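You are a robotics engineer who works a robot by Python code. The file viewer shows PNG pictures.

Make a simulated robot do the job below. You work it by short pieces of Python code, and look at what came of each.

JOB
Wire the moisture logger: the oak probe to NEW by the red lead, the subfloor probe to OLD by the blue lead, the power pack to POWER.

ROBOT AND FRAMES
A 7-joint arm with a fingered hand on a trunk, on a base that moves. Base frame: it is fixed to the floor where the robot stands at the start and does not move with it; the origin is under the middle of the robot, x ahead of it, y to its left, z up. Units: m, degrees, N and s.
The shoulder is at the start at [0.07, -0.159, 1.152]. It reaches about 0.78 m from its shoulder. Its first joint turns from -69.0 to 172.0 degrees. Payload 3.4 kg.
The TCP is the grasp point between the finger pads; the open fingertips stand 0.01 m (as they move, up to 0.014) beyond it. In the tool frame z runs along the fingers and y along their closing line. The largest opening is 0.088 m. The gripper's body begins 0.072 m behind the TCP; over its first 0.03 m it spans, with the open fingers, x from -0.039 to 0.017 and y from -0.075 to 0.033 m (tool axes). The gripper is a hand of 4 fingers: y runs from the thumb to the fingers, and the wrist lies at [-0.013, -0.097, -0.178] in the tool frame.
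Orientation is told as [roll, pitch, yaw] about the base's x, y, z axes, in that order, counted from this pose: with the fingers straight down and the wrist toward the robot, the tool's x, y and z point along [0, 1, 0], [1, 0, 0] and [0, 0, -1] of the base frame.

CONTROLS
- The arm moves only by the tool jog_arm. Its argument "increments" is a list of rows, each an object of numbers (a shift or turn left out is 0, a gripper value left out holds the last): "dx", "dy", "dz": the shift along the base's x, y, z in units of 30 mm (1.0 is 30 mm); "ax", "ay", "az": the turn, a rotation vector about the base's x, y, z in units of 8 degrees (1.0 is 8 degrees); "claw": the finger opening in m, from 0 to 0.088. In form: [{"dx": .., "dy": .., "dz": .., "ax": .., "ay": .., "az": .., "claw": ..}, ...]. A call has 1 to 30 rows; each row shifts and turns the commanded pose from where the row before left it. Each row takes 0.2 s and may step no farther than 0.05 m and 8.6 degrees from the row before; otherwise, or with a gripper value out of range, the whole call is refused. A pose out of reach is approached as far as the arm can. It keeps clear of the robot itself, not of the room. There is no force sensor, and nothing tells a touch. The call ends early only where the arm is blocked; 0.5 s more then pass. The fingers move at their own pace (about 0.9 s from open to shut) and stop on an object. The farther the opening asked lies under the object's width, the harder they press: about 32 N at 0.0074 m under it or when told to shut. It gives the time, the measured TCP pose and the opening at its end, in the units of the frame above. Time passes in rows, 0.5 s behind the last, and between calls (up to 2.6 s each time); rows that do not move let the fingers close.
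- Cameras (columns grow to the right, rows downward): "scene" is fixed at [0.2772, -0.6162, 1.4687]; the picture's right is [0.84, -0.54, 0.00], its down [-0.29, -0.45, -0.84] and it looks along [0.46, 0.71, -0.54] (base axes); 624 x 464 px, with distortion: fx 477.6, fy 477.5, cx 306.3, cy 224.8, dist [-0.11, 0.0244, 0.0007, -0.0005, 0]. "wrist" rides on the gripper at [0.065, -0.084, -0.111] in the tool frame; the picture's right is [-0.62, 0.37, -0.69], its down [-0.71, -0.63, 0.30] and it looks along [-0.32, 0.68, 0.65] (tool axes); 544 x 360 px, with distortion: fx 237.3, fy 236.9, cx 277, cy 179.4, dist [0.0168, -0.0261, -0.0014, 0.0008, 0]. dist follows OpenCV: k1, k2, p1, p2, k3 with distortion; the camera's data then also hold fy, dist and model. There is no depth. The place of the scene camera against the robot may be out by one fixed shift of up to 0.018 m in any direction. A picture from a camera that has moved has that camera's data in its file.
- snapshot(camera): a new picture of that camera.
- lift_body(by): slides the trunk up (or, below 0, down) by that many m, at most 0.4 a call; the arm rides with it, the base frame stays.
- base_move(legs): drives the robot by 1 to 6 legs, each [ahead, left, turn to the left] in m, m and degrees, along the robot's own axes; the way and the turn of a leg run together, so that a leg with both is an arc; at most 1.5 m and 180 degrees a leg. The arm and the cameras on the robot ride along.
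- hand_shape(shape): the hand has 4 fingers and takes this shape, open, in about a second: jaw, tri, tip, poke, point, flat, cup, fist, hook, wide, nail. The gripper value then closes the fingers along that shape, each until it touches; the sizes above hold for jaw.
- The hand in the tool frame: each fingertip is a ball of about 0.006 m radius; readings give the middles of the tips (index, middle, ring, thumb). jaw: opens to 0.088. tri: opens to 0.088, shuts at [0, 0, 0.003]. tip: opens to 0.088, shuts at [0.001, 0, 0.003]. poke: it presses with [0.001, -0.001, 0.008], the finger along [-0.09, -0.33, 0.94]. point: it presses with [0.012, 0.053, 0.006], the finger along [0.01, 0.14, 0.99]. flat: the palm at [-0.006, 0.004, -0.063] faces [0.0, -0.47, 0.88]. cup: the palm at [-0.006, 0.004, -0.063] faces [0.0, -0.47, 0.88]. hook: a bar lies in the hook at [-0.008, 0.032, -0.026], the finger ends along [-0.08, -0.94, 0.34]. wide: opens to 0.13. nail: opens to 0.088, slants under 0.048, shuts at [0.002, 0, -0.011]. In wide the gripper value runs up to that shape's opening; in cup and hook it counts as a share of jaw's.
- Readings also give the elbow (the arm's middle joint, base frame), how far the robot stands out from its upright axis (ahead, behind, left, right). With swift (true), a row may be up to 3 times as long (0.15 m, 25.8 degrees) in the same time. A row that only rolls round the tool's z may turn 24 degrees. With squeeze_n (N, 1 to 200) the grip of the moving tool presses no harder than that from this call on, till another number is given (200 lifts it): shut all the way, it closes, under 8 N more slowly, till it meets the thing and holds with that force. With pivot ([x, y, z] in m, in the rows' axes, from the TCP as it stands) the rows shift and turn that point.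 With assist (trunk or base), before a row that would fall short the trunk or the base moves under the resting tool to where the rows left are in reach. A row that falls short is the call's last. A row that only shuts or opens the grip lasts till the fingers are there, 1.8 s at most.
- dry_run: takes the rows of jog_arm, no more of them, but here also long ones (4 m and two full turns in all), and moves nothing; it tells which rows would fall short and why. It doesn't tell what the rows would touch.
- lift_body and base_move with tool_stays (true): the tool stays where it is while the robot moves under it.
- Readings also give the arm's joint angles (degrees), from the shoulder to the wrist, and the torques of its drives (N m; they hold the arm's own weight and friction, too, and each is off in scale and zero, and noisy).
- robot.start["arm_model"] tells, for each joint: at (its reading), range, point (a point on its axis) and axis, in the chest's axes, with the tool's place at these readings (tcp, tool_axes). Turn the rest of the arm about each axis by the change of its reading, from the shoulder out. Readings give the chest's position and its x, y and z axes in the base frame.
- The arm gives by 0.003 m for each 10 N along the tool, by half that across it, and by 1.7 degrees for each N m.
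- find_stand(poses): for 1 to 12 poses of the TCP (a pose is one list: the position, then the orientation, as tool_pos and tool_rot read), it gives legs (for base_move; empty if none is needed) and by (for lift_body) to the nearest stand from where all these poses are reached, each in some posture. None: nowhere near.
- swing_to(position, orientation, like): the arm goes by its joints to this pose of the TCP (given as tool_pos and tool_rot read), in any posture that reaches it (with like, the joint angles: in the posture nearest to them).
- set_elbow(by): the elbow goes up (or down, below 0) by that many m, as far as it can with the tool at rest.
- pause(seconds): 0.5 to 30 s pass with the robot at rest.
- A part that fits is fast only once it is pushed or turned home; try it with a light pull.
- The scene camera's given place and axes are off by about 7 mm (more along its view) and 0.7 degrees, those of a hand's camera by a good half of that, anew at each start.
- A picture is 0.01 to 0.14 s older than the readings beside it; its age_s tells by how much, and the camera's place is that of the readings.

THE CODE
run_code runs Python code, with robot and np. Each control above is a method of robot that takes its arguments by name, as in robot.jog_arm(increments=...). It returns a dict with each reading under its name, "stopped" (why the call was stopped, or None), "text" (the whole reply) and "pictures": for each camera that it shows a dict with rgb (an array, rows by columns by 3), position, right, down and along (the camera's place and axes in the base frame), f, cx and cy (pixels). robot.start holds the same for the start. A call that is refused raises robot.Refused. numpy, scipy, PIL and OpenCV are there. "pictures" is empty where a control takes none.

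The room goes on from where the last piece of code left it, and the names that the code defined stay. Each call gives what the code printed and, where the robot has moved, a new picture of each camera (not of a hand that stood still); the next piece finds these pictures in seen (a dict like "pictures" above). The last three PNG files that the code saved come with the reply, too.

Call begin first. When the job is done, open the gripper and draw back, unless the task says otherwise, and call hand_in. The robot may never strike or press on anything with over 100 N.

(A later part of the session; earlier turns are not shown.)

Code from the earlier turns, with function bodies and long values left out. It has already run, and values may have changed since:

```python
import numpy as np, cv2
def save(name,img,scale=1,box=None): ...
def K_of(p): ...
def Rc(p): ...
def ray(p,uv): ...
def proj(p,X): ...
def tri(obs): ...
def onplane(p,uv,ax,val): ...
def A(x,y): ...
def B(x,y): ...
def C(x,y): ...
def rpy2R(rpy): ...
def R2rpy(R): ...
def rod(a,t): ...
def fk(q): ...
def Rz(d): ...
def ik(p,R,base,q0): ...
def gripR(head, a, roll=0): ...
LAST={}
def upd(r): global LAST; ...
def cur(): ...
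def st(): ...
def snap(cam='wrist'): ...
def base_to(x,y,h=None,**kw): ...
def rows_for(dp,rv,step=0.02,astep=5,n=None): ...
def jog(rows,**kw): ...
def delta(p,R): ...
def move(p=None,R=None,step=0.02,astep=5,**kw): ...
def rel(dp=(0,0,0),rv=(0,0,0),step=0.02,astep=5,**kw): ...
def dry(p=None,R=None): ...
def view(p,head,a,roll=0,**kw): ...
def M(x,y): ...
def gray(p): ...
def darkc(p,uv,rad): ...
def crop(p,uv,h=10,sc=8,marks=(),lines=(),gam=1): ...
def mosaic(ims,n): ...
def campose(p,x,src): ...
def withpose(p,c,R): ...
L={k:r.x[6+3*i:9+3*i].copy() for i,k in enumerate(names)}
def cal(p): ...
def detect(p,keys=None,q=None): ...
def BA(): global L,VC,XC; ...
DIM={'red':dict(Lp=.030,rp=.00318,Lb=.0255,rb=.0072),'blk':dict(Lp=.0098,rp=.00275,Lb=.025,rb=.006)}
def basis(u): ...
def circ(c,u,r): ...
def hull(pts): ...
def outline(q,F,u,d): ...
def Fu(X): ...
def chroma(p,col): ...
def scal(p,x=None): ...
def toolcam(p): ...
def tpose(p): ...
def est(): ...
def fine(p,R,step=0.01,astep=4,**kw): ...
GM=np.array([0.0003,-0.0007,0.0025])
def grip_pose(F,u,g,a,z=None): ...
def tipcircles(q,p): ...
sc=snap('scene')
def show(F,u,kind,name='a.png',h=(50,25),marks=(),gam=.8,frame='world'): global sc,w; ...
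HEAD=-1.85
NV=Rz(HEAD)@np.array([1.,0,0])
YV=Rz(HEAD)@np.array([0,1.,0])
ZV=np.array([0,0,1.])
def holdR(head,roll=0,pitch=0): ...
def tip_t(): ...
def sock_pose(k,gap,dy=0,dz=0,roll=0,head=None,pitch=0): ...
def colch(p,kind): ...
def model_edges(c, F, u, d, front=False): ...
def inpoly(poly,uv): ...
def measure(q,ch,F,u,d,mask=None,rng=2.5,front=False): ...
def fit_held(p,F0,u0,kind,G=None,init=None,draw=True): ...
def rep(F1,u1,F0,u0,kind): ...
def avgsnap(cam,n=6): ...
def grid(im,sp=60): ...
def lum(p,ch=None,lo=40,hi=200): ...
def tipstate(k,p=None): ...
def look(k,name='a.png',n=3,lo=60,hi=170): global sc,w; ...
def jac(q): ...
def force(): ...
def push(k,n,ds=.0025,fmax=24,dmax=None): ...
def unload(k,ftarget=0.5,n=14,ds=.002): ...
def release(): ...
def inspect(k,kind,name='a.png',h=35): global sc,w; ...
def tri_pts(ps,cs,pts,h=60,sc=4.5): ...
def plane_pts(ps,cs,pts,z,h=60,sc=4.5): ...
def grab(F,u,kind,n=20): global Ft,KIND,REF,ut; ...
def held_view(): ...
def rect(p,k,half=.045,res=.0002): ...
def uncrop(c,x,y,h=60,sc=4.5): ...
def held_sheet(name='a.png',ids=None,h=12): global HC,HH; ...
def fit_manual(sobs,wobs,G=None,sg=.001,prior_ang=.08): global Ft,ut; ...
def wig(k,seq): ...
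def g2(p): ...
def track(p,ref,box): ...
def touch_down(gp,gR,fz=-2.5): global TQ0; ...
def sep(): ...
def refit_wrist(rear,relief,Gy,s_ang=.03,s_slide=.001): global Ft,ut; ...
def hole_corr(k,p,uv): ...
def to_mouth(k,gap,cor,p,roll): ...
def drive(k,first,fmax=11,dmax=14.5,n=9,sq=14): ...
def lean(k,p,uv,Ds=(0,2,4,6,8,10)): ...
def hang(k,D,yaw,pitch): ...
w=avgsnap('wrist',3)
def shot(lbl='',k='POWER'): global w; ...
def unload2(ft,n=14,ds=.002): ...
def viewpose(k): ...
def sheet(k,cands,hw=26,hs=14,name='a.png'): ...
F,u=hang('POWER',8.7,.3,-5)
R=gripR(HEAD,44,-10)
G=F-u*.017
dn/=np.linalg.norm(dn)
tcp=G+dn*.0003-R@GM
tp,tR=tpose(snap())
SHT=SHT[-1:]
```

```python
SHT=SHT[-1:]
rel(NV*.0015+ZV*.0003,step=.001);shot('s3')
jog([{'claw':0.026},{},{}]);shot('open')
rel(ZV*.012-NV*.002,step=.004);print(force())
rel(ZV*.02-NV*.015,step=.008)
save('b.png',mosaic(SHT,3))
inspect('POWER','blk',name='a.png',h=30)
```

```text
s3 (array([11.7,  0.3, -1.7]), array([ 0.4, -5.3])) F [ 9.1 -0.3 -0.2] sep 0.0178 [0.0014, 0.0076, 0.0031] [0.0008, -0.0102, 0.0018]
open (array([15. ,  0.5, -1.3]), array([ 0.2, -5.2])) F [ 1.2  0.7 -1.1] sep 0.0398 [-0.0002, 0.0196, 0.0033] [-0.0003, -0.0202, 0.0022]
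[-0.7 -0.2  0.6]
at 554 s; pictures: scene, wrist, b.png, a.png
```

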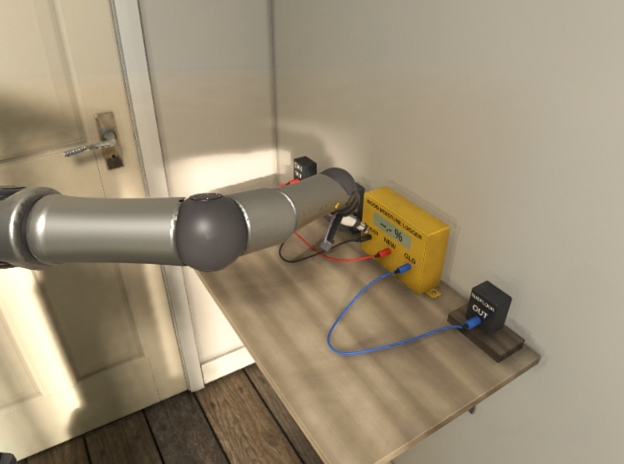

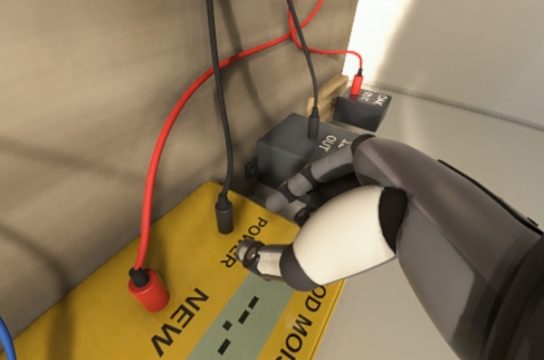

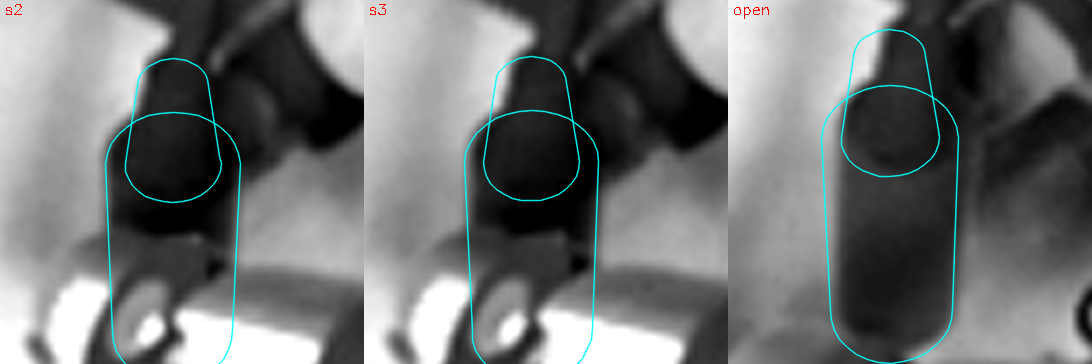

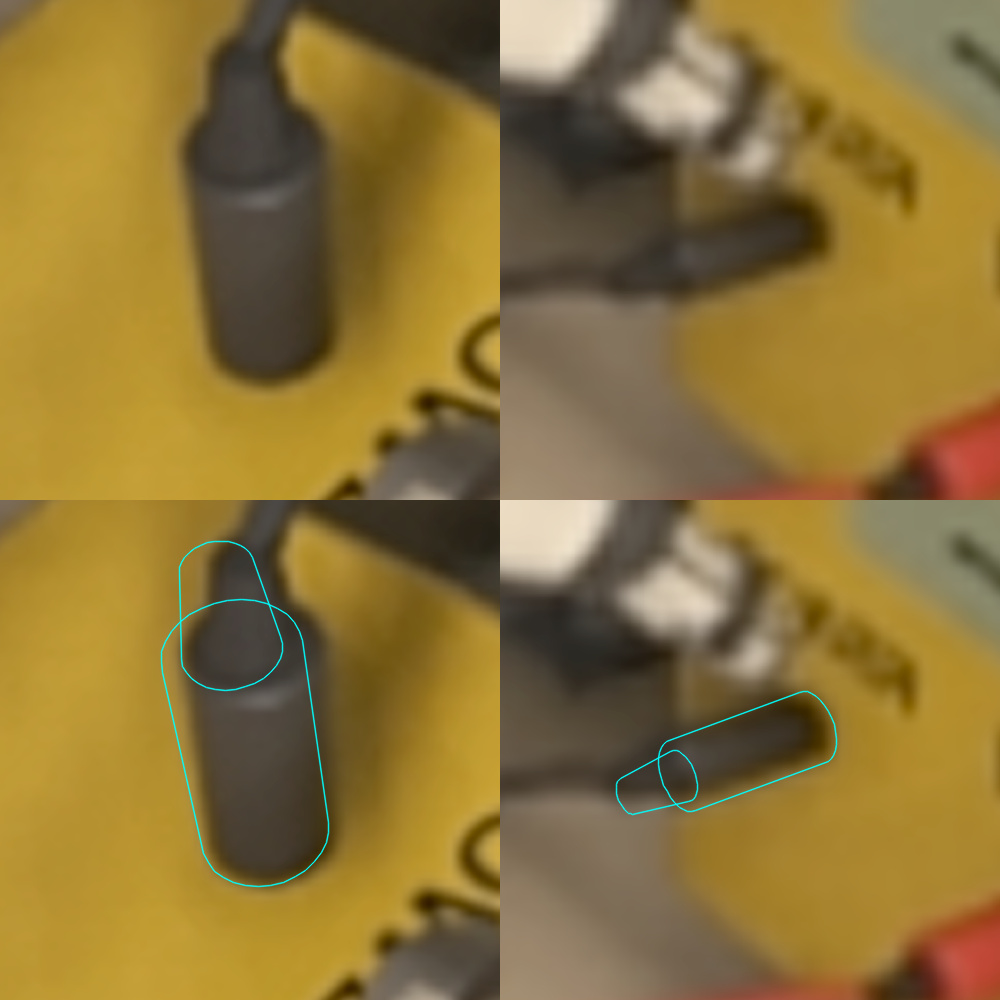

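```python
WP1=w;SP1=sc
p,Rv=viewpose('POWER');dry(p,Rv)
rel([-.02,0,.02]);move(p,Rv,step=.015,astep=4);st()
inspect('POWER','blk',name='a.png',h=25);WP2=w
print(cal(w)['position']-L['POWER'],cal(WP1)['position']-L['POWER'])
```

```text
every row is in reach
fingertips at the last pose, as now bent (base frame): [[0.82, -0.026, 0.956], [0.816, -0.024, 1.005], [0.825, -0.031, 1.015], [0.795, -0.05, 0.974]]
t 559.0 pos [0.8095, -0.0344, 0.9719] rot [-15.1, 24.9, 44.8] w 0.027 q [62.5, 86.8, 126.3, 55.5, -102.6, -79.7, -30.3] elbow [0.4915, -0.1013, 1.1434] stop None
[-0.1441 -0.0146  0.1833] [-0.1512 -0.0666  0.0825]
at 559 s; pictures: scene, wrist, a.png
```

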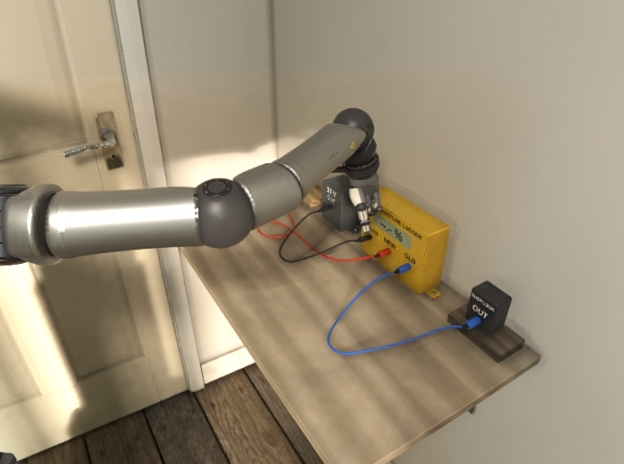

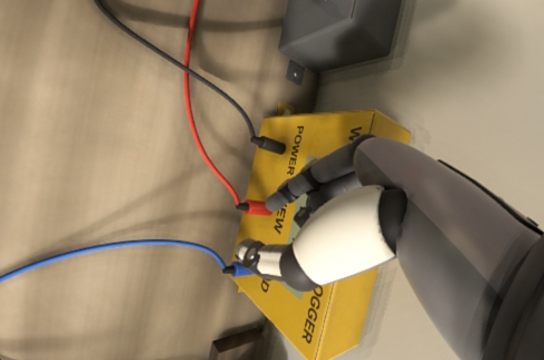

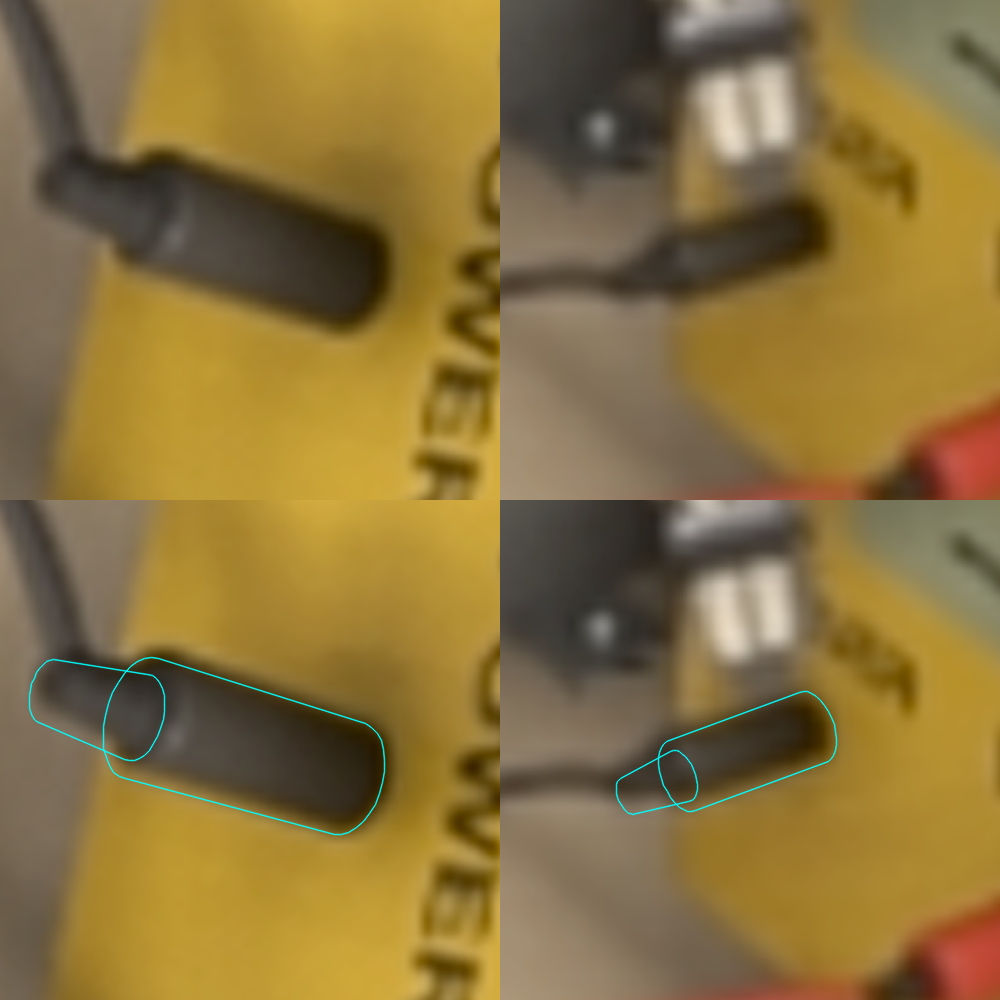

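```python
p,Rv=viewpose('12V');dry(p,Rv)
rel([-.01,0,.01]);move(p+np.array([-.01,0,.01]),Rv,step=.02,astep=4);move(p,Rv);st()
inspect('12V','blk',name='a.png',h=25);WV2=w
print(cal(w)['position']-L['12V'])
```

```text
every row is in reach
fingertips at the last pose, as now bent (base frame): [[0.823, 0.124, 0.956], [0.819, 0.126, 1.005], [0.828, 0.119, 1.015], [0.798, 0.1, 0.974]]
t 562.9 pos [0.8091, 0.1138, 0.9702] rot [-15.0, 25.0, 44.9] w 0.027 q [74.4, 67.0, 123.8, 51.0, -116.8, -86.2, -18.6] elbow [0.5194, -0.0116, 1.1211] stop None
[-0.1491 -0.0165  0.1819]
at 563 s; pictures: scene, wrist, a.png
```

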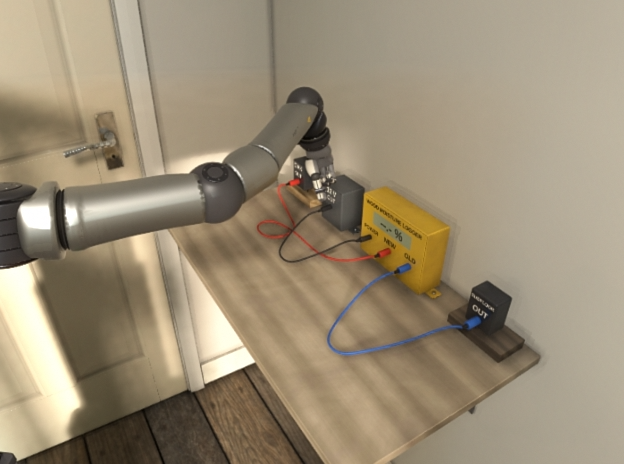

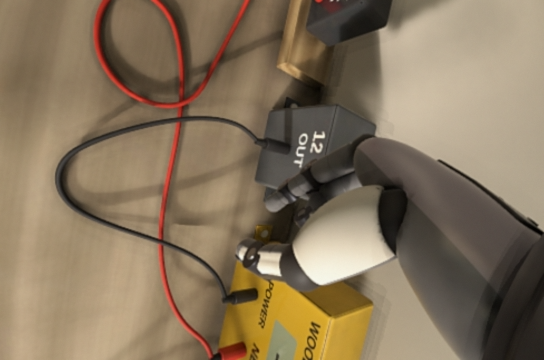

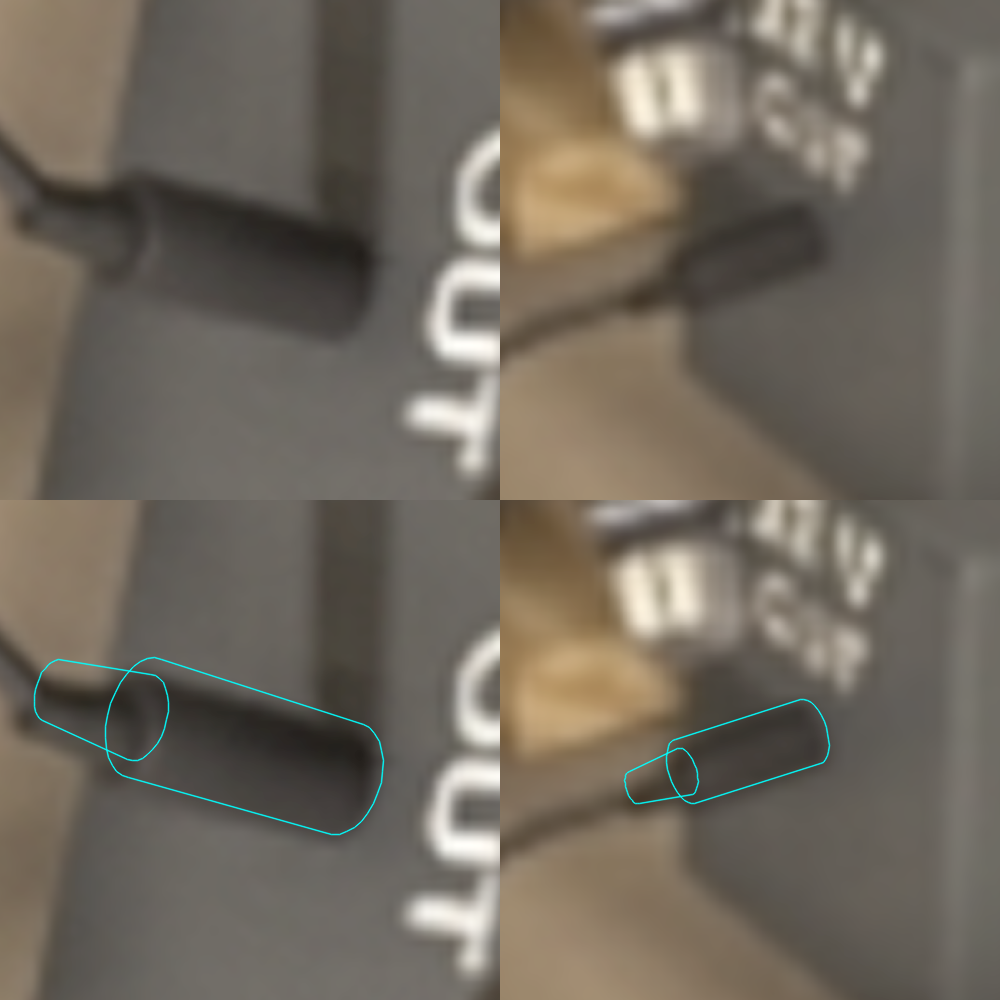

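```python
R=gripR(HEAD,44,-10)
G=L['12V']-NV*.018
tcp=G-R@GM
p=tcp+ZV*.033-NV*.015
dry(p,R)
move(p+np.array([-.035,0,.035]),R,step=.015,astep=4);move(p,R,step=.012);st()
inspect('12V','blk',name='b.png',h=30);WV1=w
def sheet2(k,cands,pics,hs,name='a.png'):
    rows=[]
    for c,h in zip(pics,hs):
        for D,ya,pi in cands:
            F,u=hang(k,D,ya,pi)
            rows.append(crop(lum(c,lo=20,hi=130),proj(c,L[k]-NV*.016),h=h,sc=180/h,lines=outline(c,F,u,DIM['blk'])[::2]))
    save(name,mosaic(rows,len(cands)))
sheet2('12V',[(9.8,0,0),(9,3,2),(8.5,3,1),(9.3,3.5,3.5)],[cal(WV1),cal(WV2),scal(sc)],[26,22,14])
```

```text
every row is in reach
fingertips at the last pose, as now bent (base frame): [[0.841, 0.188, 0.926], [0.815, 0.174, 0.966], [0.821, 0.173, 0.981], [0.839, 0.15, 0.935]]
t 568.0 pos [0.8361, 0.1685, 0.9338] rot [-43.8, 9.7, 88.2] w 0.027 q [60.1, 83.8, 113.0, 76.6, -99.8, -35.1, -55.7] elbow [0.4963, -0.0891, 1.1243] stop None
at 568 s; pictures: scene, wrist, b.png, a.png
```

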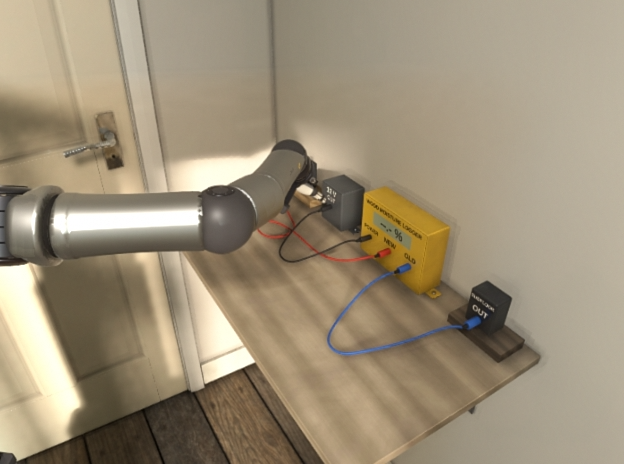

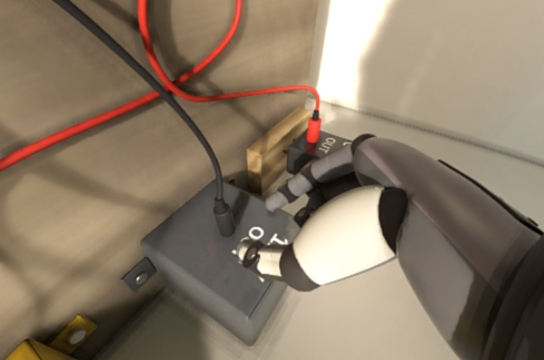

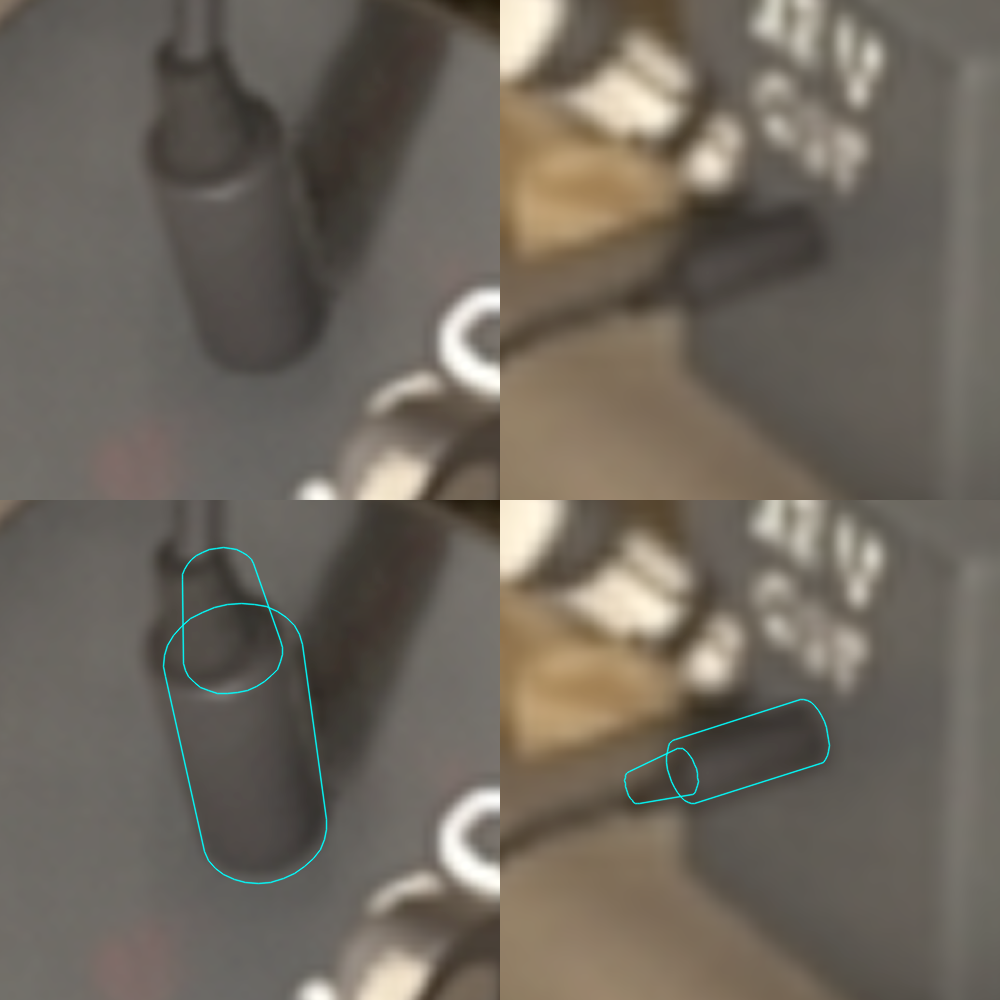

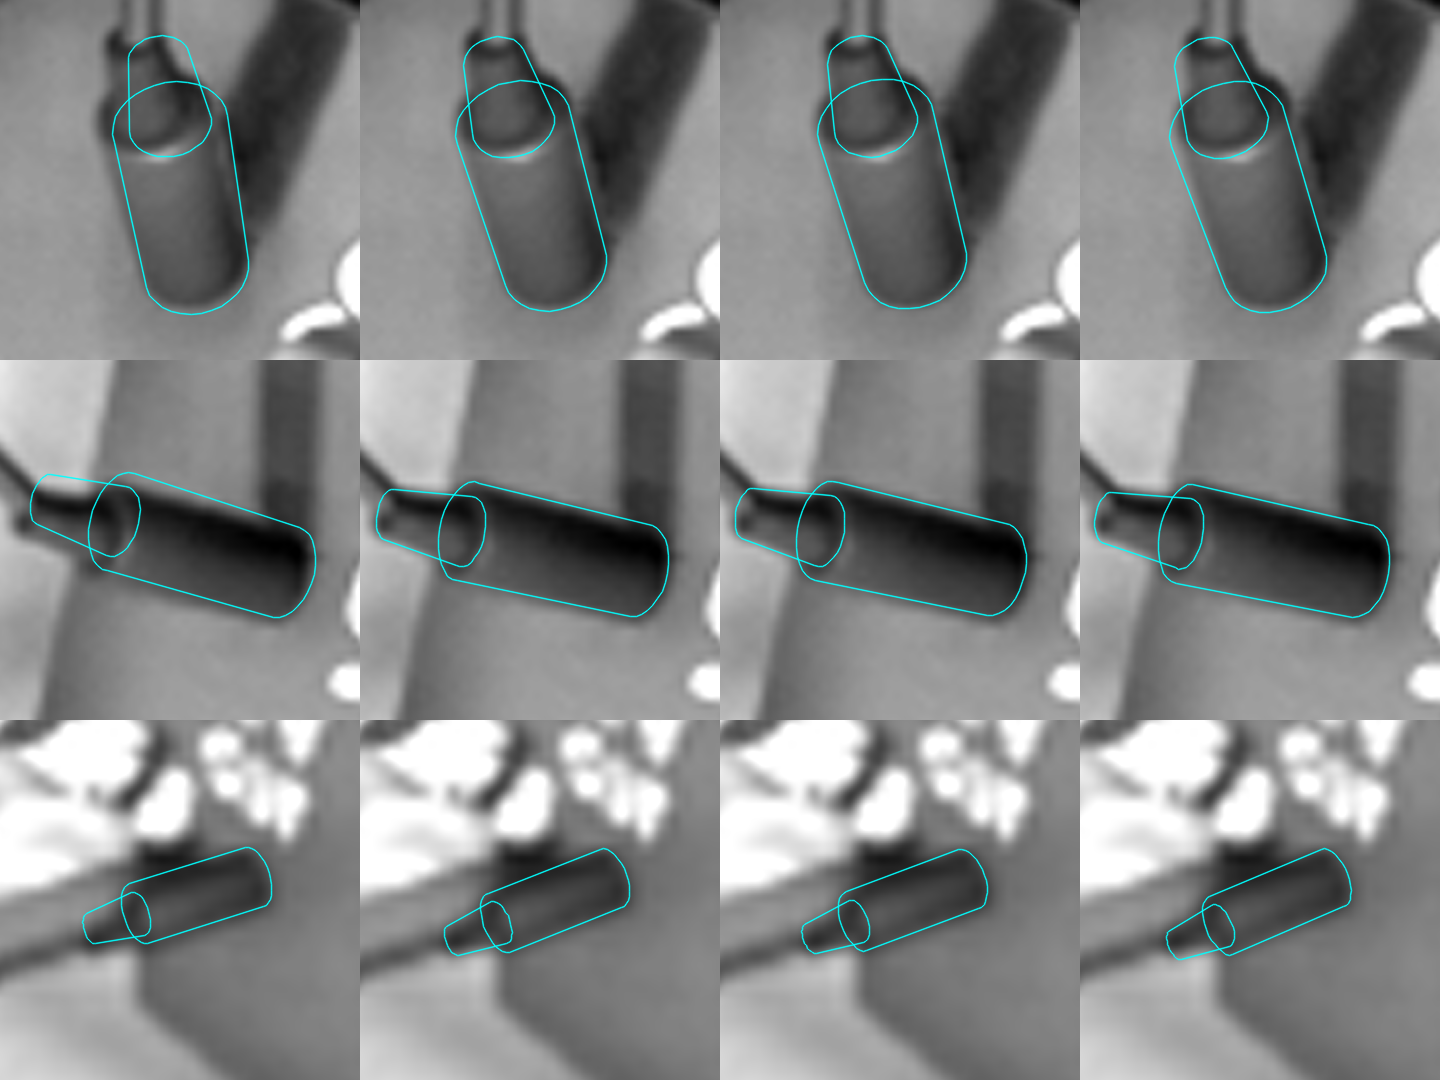

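```python
F,u=hang('12V',8.5,3,1)
G=F-u*.017
dn=R[:,2]-u*(R[:,2]@u);dn/=np.linalg.norm(dn)
tcp=G+dn*.0006-R@GM
jog([{'claw':0.023},{},{}])
fine(tcp-dn*.012,R,step=.008);TQ0=np.array(LAST['joint torques']);fine(tcp,R,step=.003);fine(tcp,R,step=.003)
print(force(),est()[0]-tcp,LAST['fingertips'])
SHT=[];tp,tR=tpose(snap());Ft=tR.T@(F-tp);ut=tR.T@u
shot('open','12V')
TQ0=np.array(LAST['joint torques'])
jog([{'claw':0.0}],squeeze_n=12);jog([{'claw':0.0},{},{}]);shot('sq12','12V')
save('a.png',mosaic(SHT,2))
```

```text
[-2.1 -1.2  1.8] [ 0.0003 -0.0006 -0.0008] [[0.0001, 0.0173, 0.0034], [-0.0068, -0.0026, -0.0391], [-0.0213, -0.0057, -0.0462], [0.0001, -0.0181, 0.0021]]
open (array([8.5, 0.4, 0.1]), array([3., 1.])) F [-2.1 -1.2  1.8] sep 0.0354 [0.0001, 0.0173, 0.0034] [0.0001, -0.0181, 0.0021]
sq12 (array([ 8.7,  0.4, -0.1]), array([3., 1.])) F [0.2 0.1 0. ] sep 0.0199 [0.0014, 0.0087, 0.0031] [-0.0005, -0.0112, 0.0018]
at 575 s; pictures: scene, wrist, a.png
```

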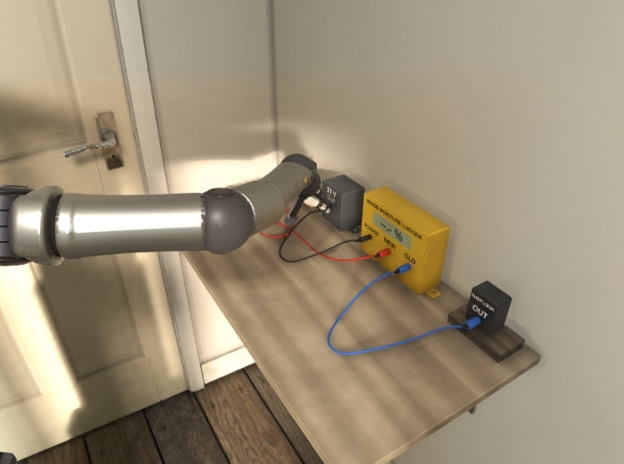

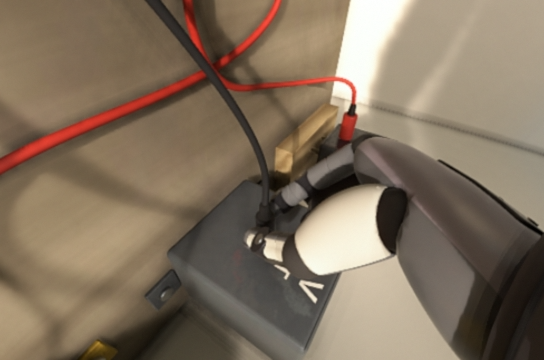

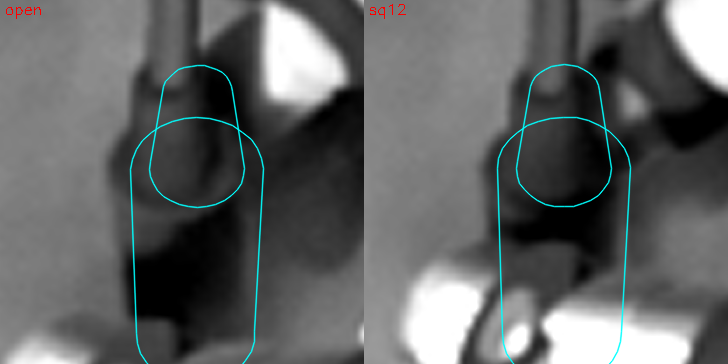

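```python
SHT=SHT[-1:]
for i in range(6):
    if sep()<.0155 or force()[0]>12.5: break
    rel(NV*.0016+(YV*.0003+ZV*.0002 if i<2 else 0),step=.001);shot('s%d'%i,'12V')
save('a.png',mosaic(SHT,4))
```

```text
s0 (array([9.5, 1.2, 0.4]), array([3.1, 0.8])) F [3.5 0.4 0.8] sep 0.0188 [0.0009, 0.0078, 0.003] [0.0009, -0.011, 0.0023]
s1 (array([10.5,  1.6,  0.2]), array([3.1, 0.8])) F [3.6 0.2 1.4] sep 0.0188 [0.0009, 0.0078, 0.003] [0.0009, -0.011, 0.0023]
s2 (array([11.3,  1.7,  0.6]), array([3.1, 0.7])) F [5.9 0.9 1. ] sep 0.0186 [0.0009, 0.0078, 0.003] [0.0005, -0.0108, 0.0019]
s3 (array([11.7,  1.9,  0.5]), array([3.1, 0.7])) F [7.2 0.6 1.3] sep 0.0186 [0.0009, 0.0078, 0.003] [0.0005, -0.0108, 0.0019]
s4 (array([12.4,  1.4, -0.3]), array([3.1, 0.7])) F [9.5 0.2 1.8] sep 0.0175 [0.0009, 0.0078, 0.003] [0.0016, -0.0097, 0.0024]
s5 (array([13. ,  2.9, -0.6]), array([3.1, 0.6])) F [13.3  0.8  1.5] sep 0.0176 [0.0009, 0.0078, 0.003] [0.0036, -0.0098, 0.001]
at 579 s; pictures: scene, wrist, a.png
```

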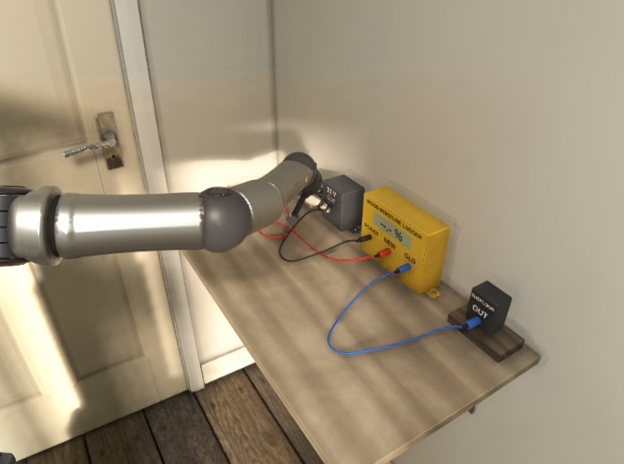

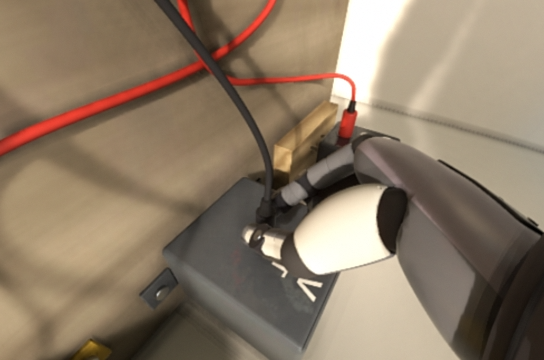

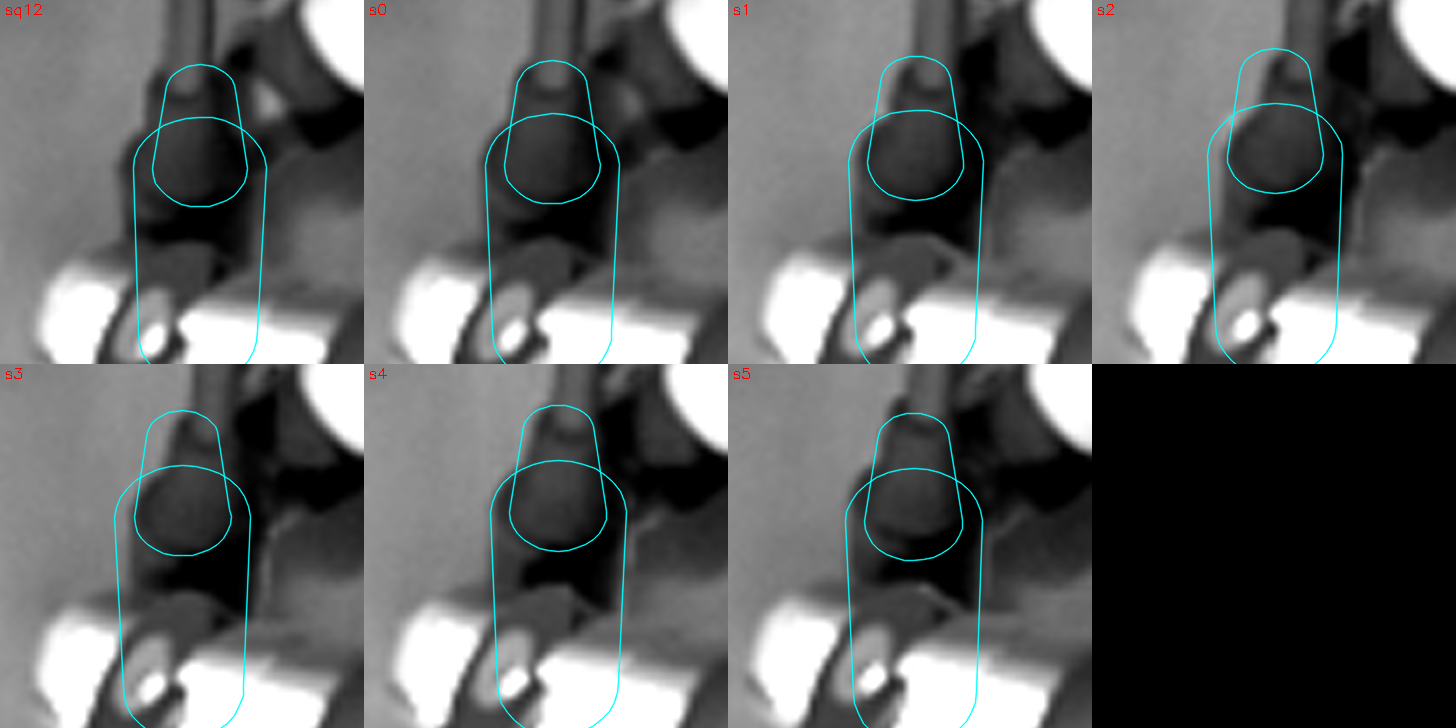

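```python
SHT=SHT[-1:]
rel(-NV*.003-YV*.0005,step=.0015);shot('ease','12V')
jog([{'claw':0.026},{},{}]);shot('open','12V')
rel(ZV*.012-NV*.003,step=.004);print(force())
rel(ZV*.02-NV*.017,step=.008)
save('b.png',mosaic(SHT,3))
inspect('12V','blk',name='a.png',h=30)
```

```text
ease (array([12.6,  2.2,  0.7]), array([3.1, 0.8])) F [9.2 0.4 1. ] sep 0.016 [0.0007, 0.0071, 0.0029] [0.0021, -0.0089, 0.0024]
open (array([14.7,  1.6,  1.1]), array([2.9, 0.9])) F [ 0.7  0.2 -0.5] sep 0.0396 [-0.0004, 0.0191, 0.0031] [0.0002, -0.0205, 0.0026]
[-0.8 -0.5  0.7]
at 584 s; pictures: scene, wrist, b.png, a.png
```

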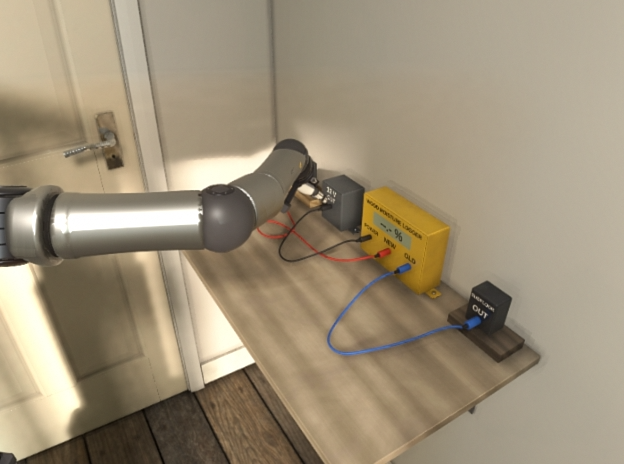

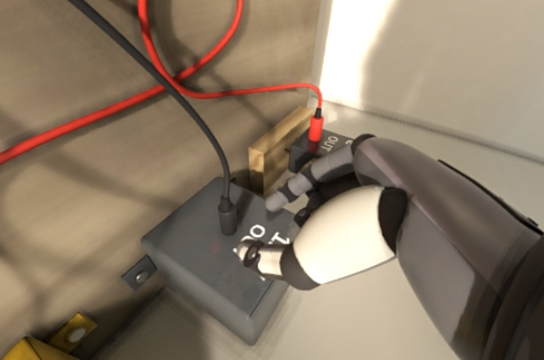

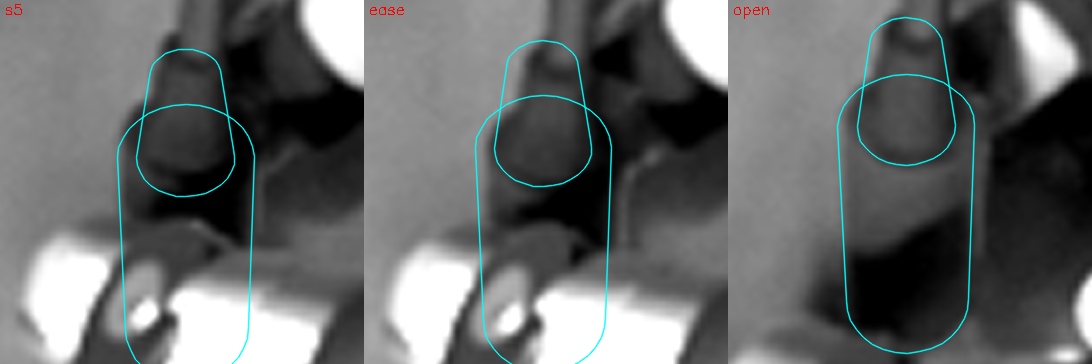

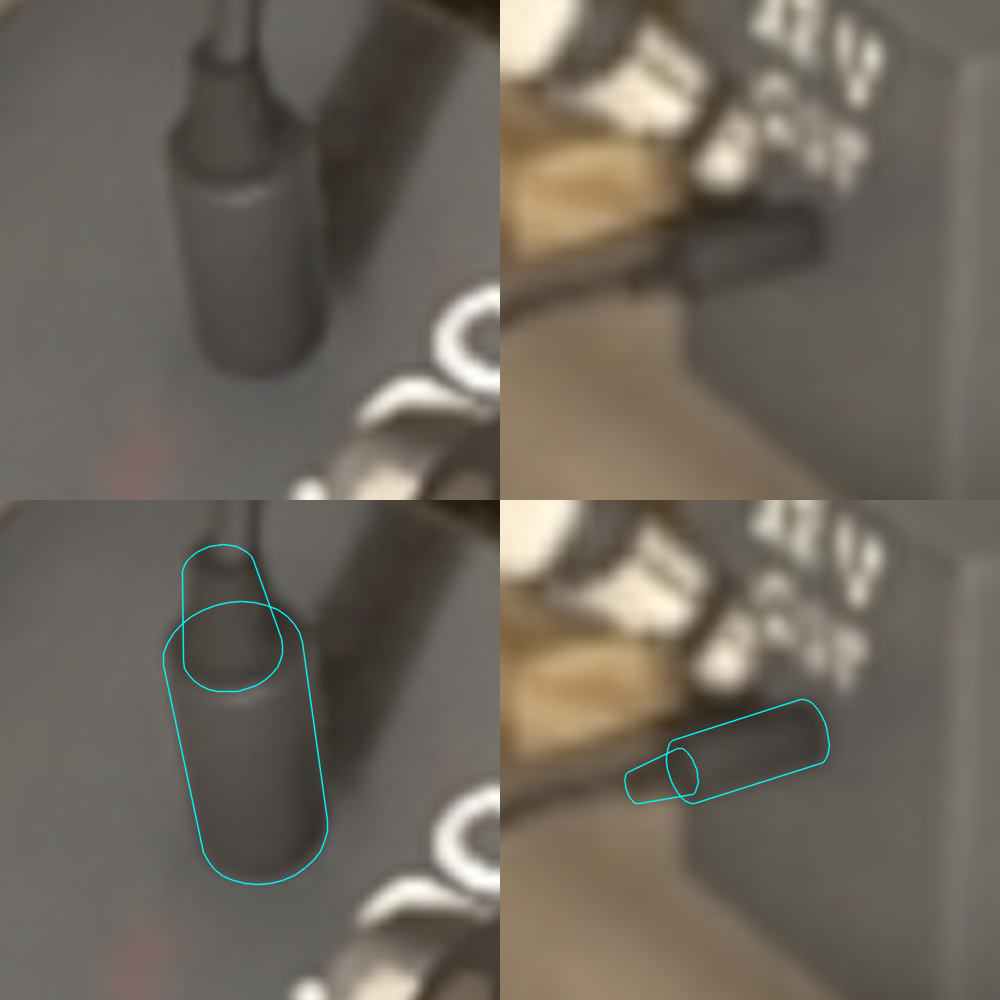

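```python
rel([-.04,0,.04],step=.015)
p=np.array([.78,.20,.99]);dry(p,Rv);move(p,Rv,step=.02,astep=4);st()
KD={'OAK':'red','12V':'blk','POWER':'blk','NEW':'red','OLD':'blu','SUB':'blu'}
def allsheet(c,keys,h,name):
    a=[];b=[]
    for k in keys:
        m=proj(c,L[k]-NV*.012)
        a.append(crop(c,m,h=h,sc=125/h,gam=.8));b.append(crop(c,m,h=h,sc=125/h,gam=.8,lines=outline(c,L[k],NV,DIM[KD[k]])[::2]))
    save(name,mosaic(a+b,len(a)))
w=avgsnap('wrist',2);sc=avgsnap('scene',3)
allsheet(cal(w),['OAK','12V'],25,'a.png');allsheet(scal(sc),list(KD),20,'b.png')
```

```text
every row is in reach
fingertips at the last pose, as now bent (base frame): [[0.794, 0.212, 0.979], [0.789, 0.213, 1.028], [0.799, 0.206, 1.038], [0.769, 0.187, 0.996]]
t 589.0 pos [0.7821, 0.2014, 0.9876] rot [-15.0, 25.2, 45.0] w 0.027 q [80.2, 57.8, 119.7, 51.7, -119.6, -90.3, -9.5] elbow [0.5207, 0.0349, 1.1302] stop None
at 589 s; pictures: scene, wrist, a.png, b.png
```

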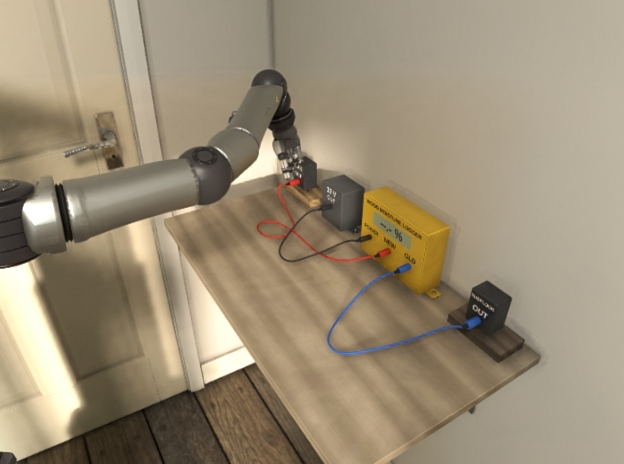

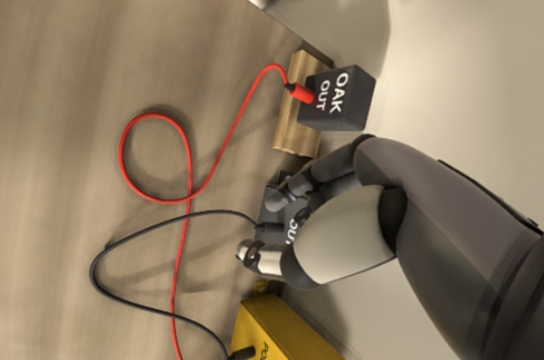

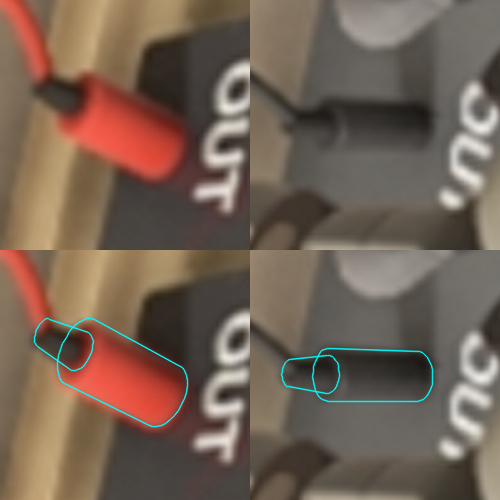

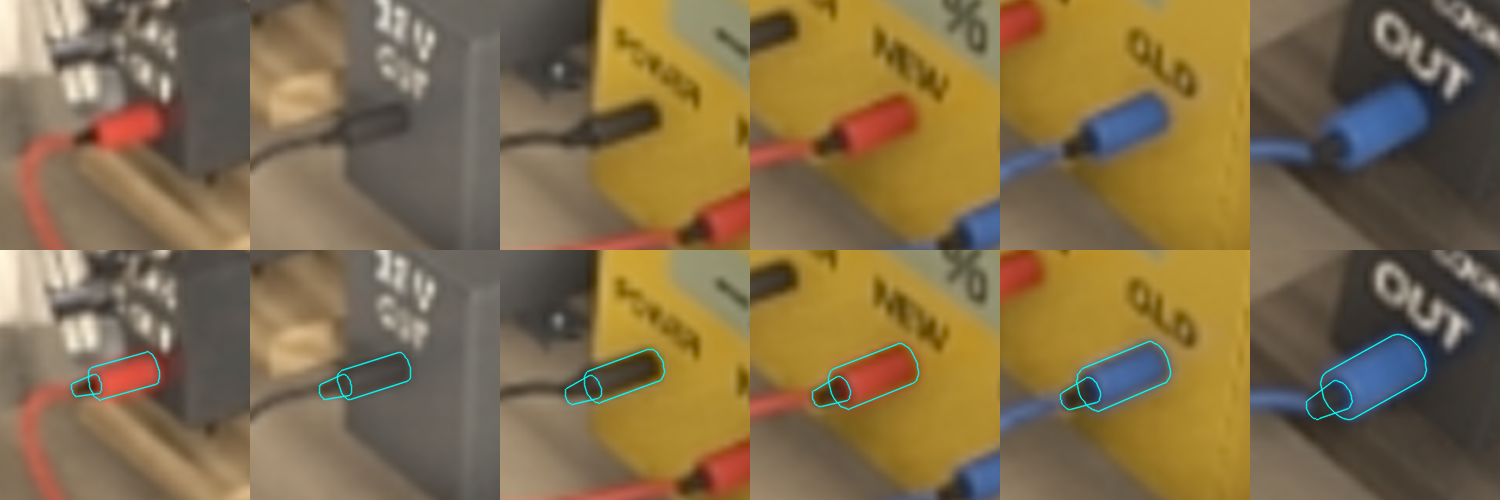

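```python
p=np.array([.775,-.165,.99]);dry(p,Rv);move(p,Rv,step=.025,astep=4);st()
w=avgsnap('wrist',3)
allsheet(cal(w),['POWER','NEW','OLD'],22,'a.png')
p=np.array([.775,-.33,.99]);dry(p,Rv)
```

```text
every row is in reach
fingertips at the last pose, as now bent (base frame): [[0.787, -0.154, 0.981], [0.782, -0.153, 1.03], [0.792, -0.16, 1.04], [0.762, -0.179, 0.998]]
t 592.5 pos [0.7752, -0.166, 0.9903] rot [-14.8, 25.0, 45.2] w 0.027 q [76.2, 103.7, 108.5, 57.8, -92.2, -78.6, -43.9] elbow [0.4472, -0.166, 1.159] stop None
would fall short: row 5, 6 (row 5: the arm is stretched; short by 0.025 m and 0.0 degrees; no clear posture reaches the last pose from here; it does with the base 0.0 m ahead and -0.1 to the left; it does with the tool turned by [-19.0, -19.0, 13.0] degrees about the base axes; with assist the robot looks for a place from which the rows are in reach)
fingertips at the last pose, as now bent (base frame): [[0.786, -0.317, 0.981], [0.781, -0.316, 1.03], [0.791, -0.323, 1.041], [0.761, -0.342, 0.999]]
at 592 s; pictures: scene, wrist, a.png
```

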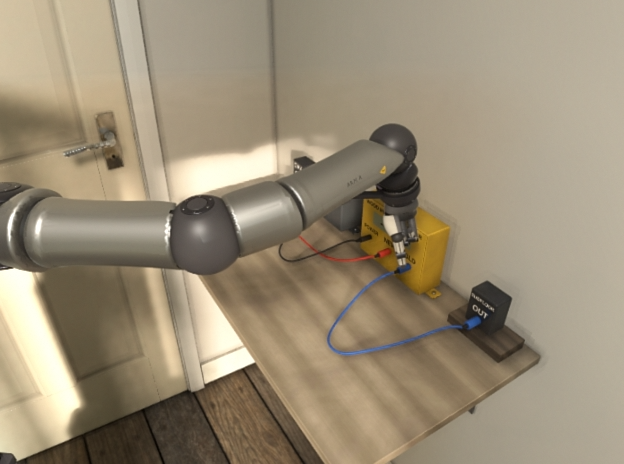

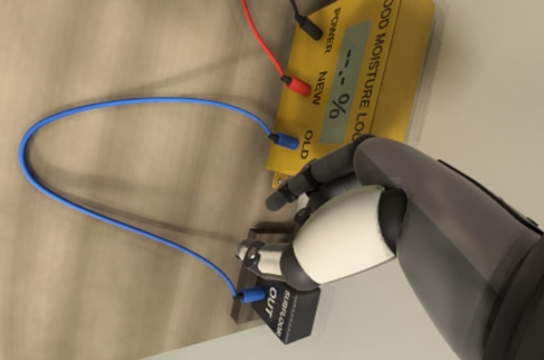

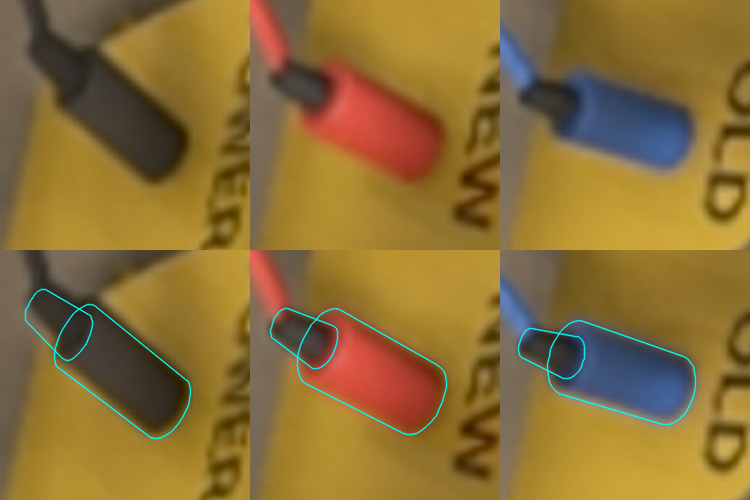

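```python
allsheet(cal(w),['SUB'],22,'a.png')
p=np.array([.62,-.12,1.08]);dry(p,Rv);move(p,Rv,step=.025,astep=4)
jog([{'claw':0.07},{},{}]);st()
robot.pause(seconds=5)
sc=avgsnap('scene',3)
s0=robot.start['pictures']['scene']['rgb']
def big(im): return cv2.resize(im[130:400,220:560],None,fx=2.2,fy=2.2,interpolation=cv2.INTER_CUBIC)
save('b.png',np.hstack([big(s0),big(sc['rgb'])]))
allsheet(scal(sc),list(KD),20,'c.png')
```

```text
every row is in reach
fingertips at the last pose, as now bent (base frame): [[0.631, -0.107, 1.071], [0.626, -0.106, 1.12], [0.636, -0.113, 1.13], [0.606, -0.132, 1.088]]
t 596.3 pos [0.6194, -0.1199, 1.0809] rot [-15.0, 25.0, 45.0] w 0.0707 q [79.5, 129.9, 119.0, 106.1, -86.6, -92.9, -20.4] elbow [0.3397, -0.2312, 1.1875] stop None
at 601 s; pictures: scene, wrist, a.png, b.png, c.png
```

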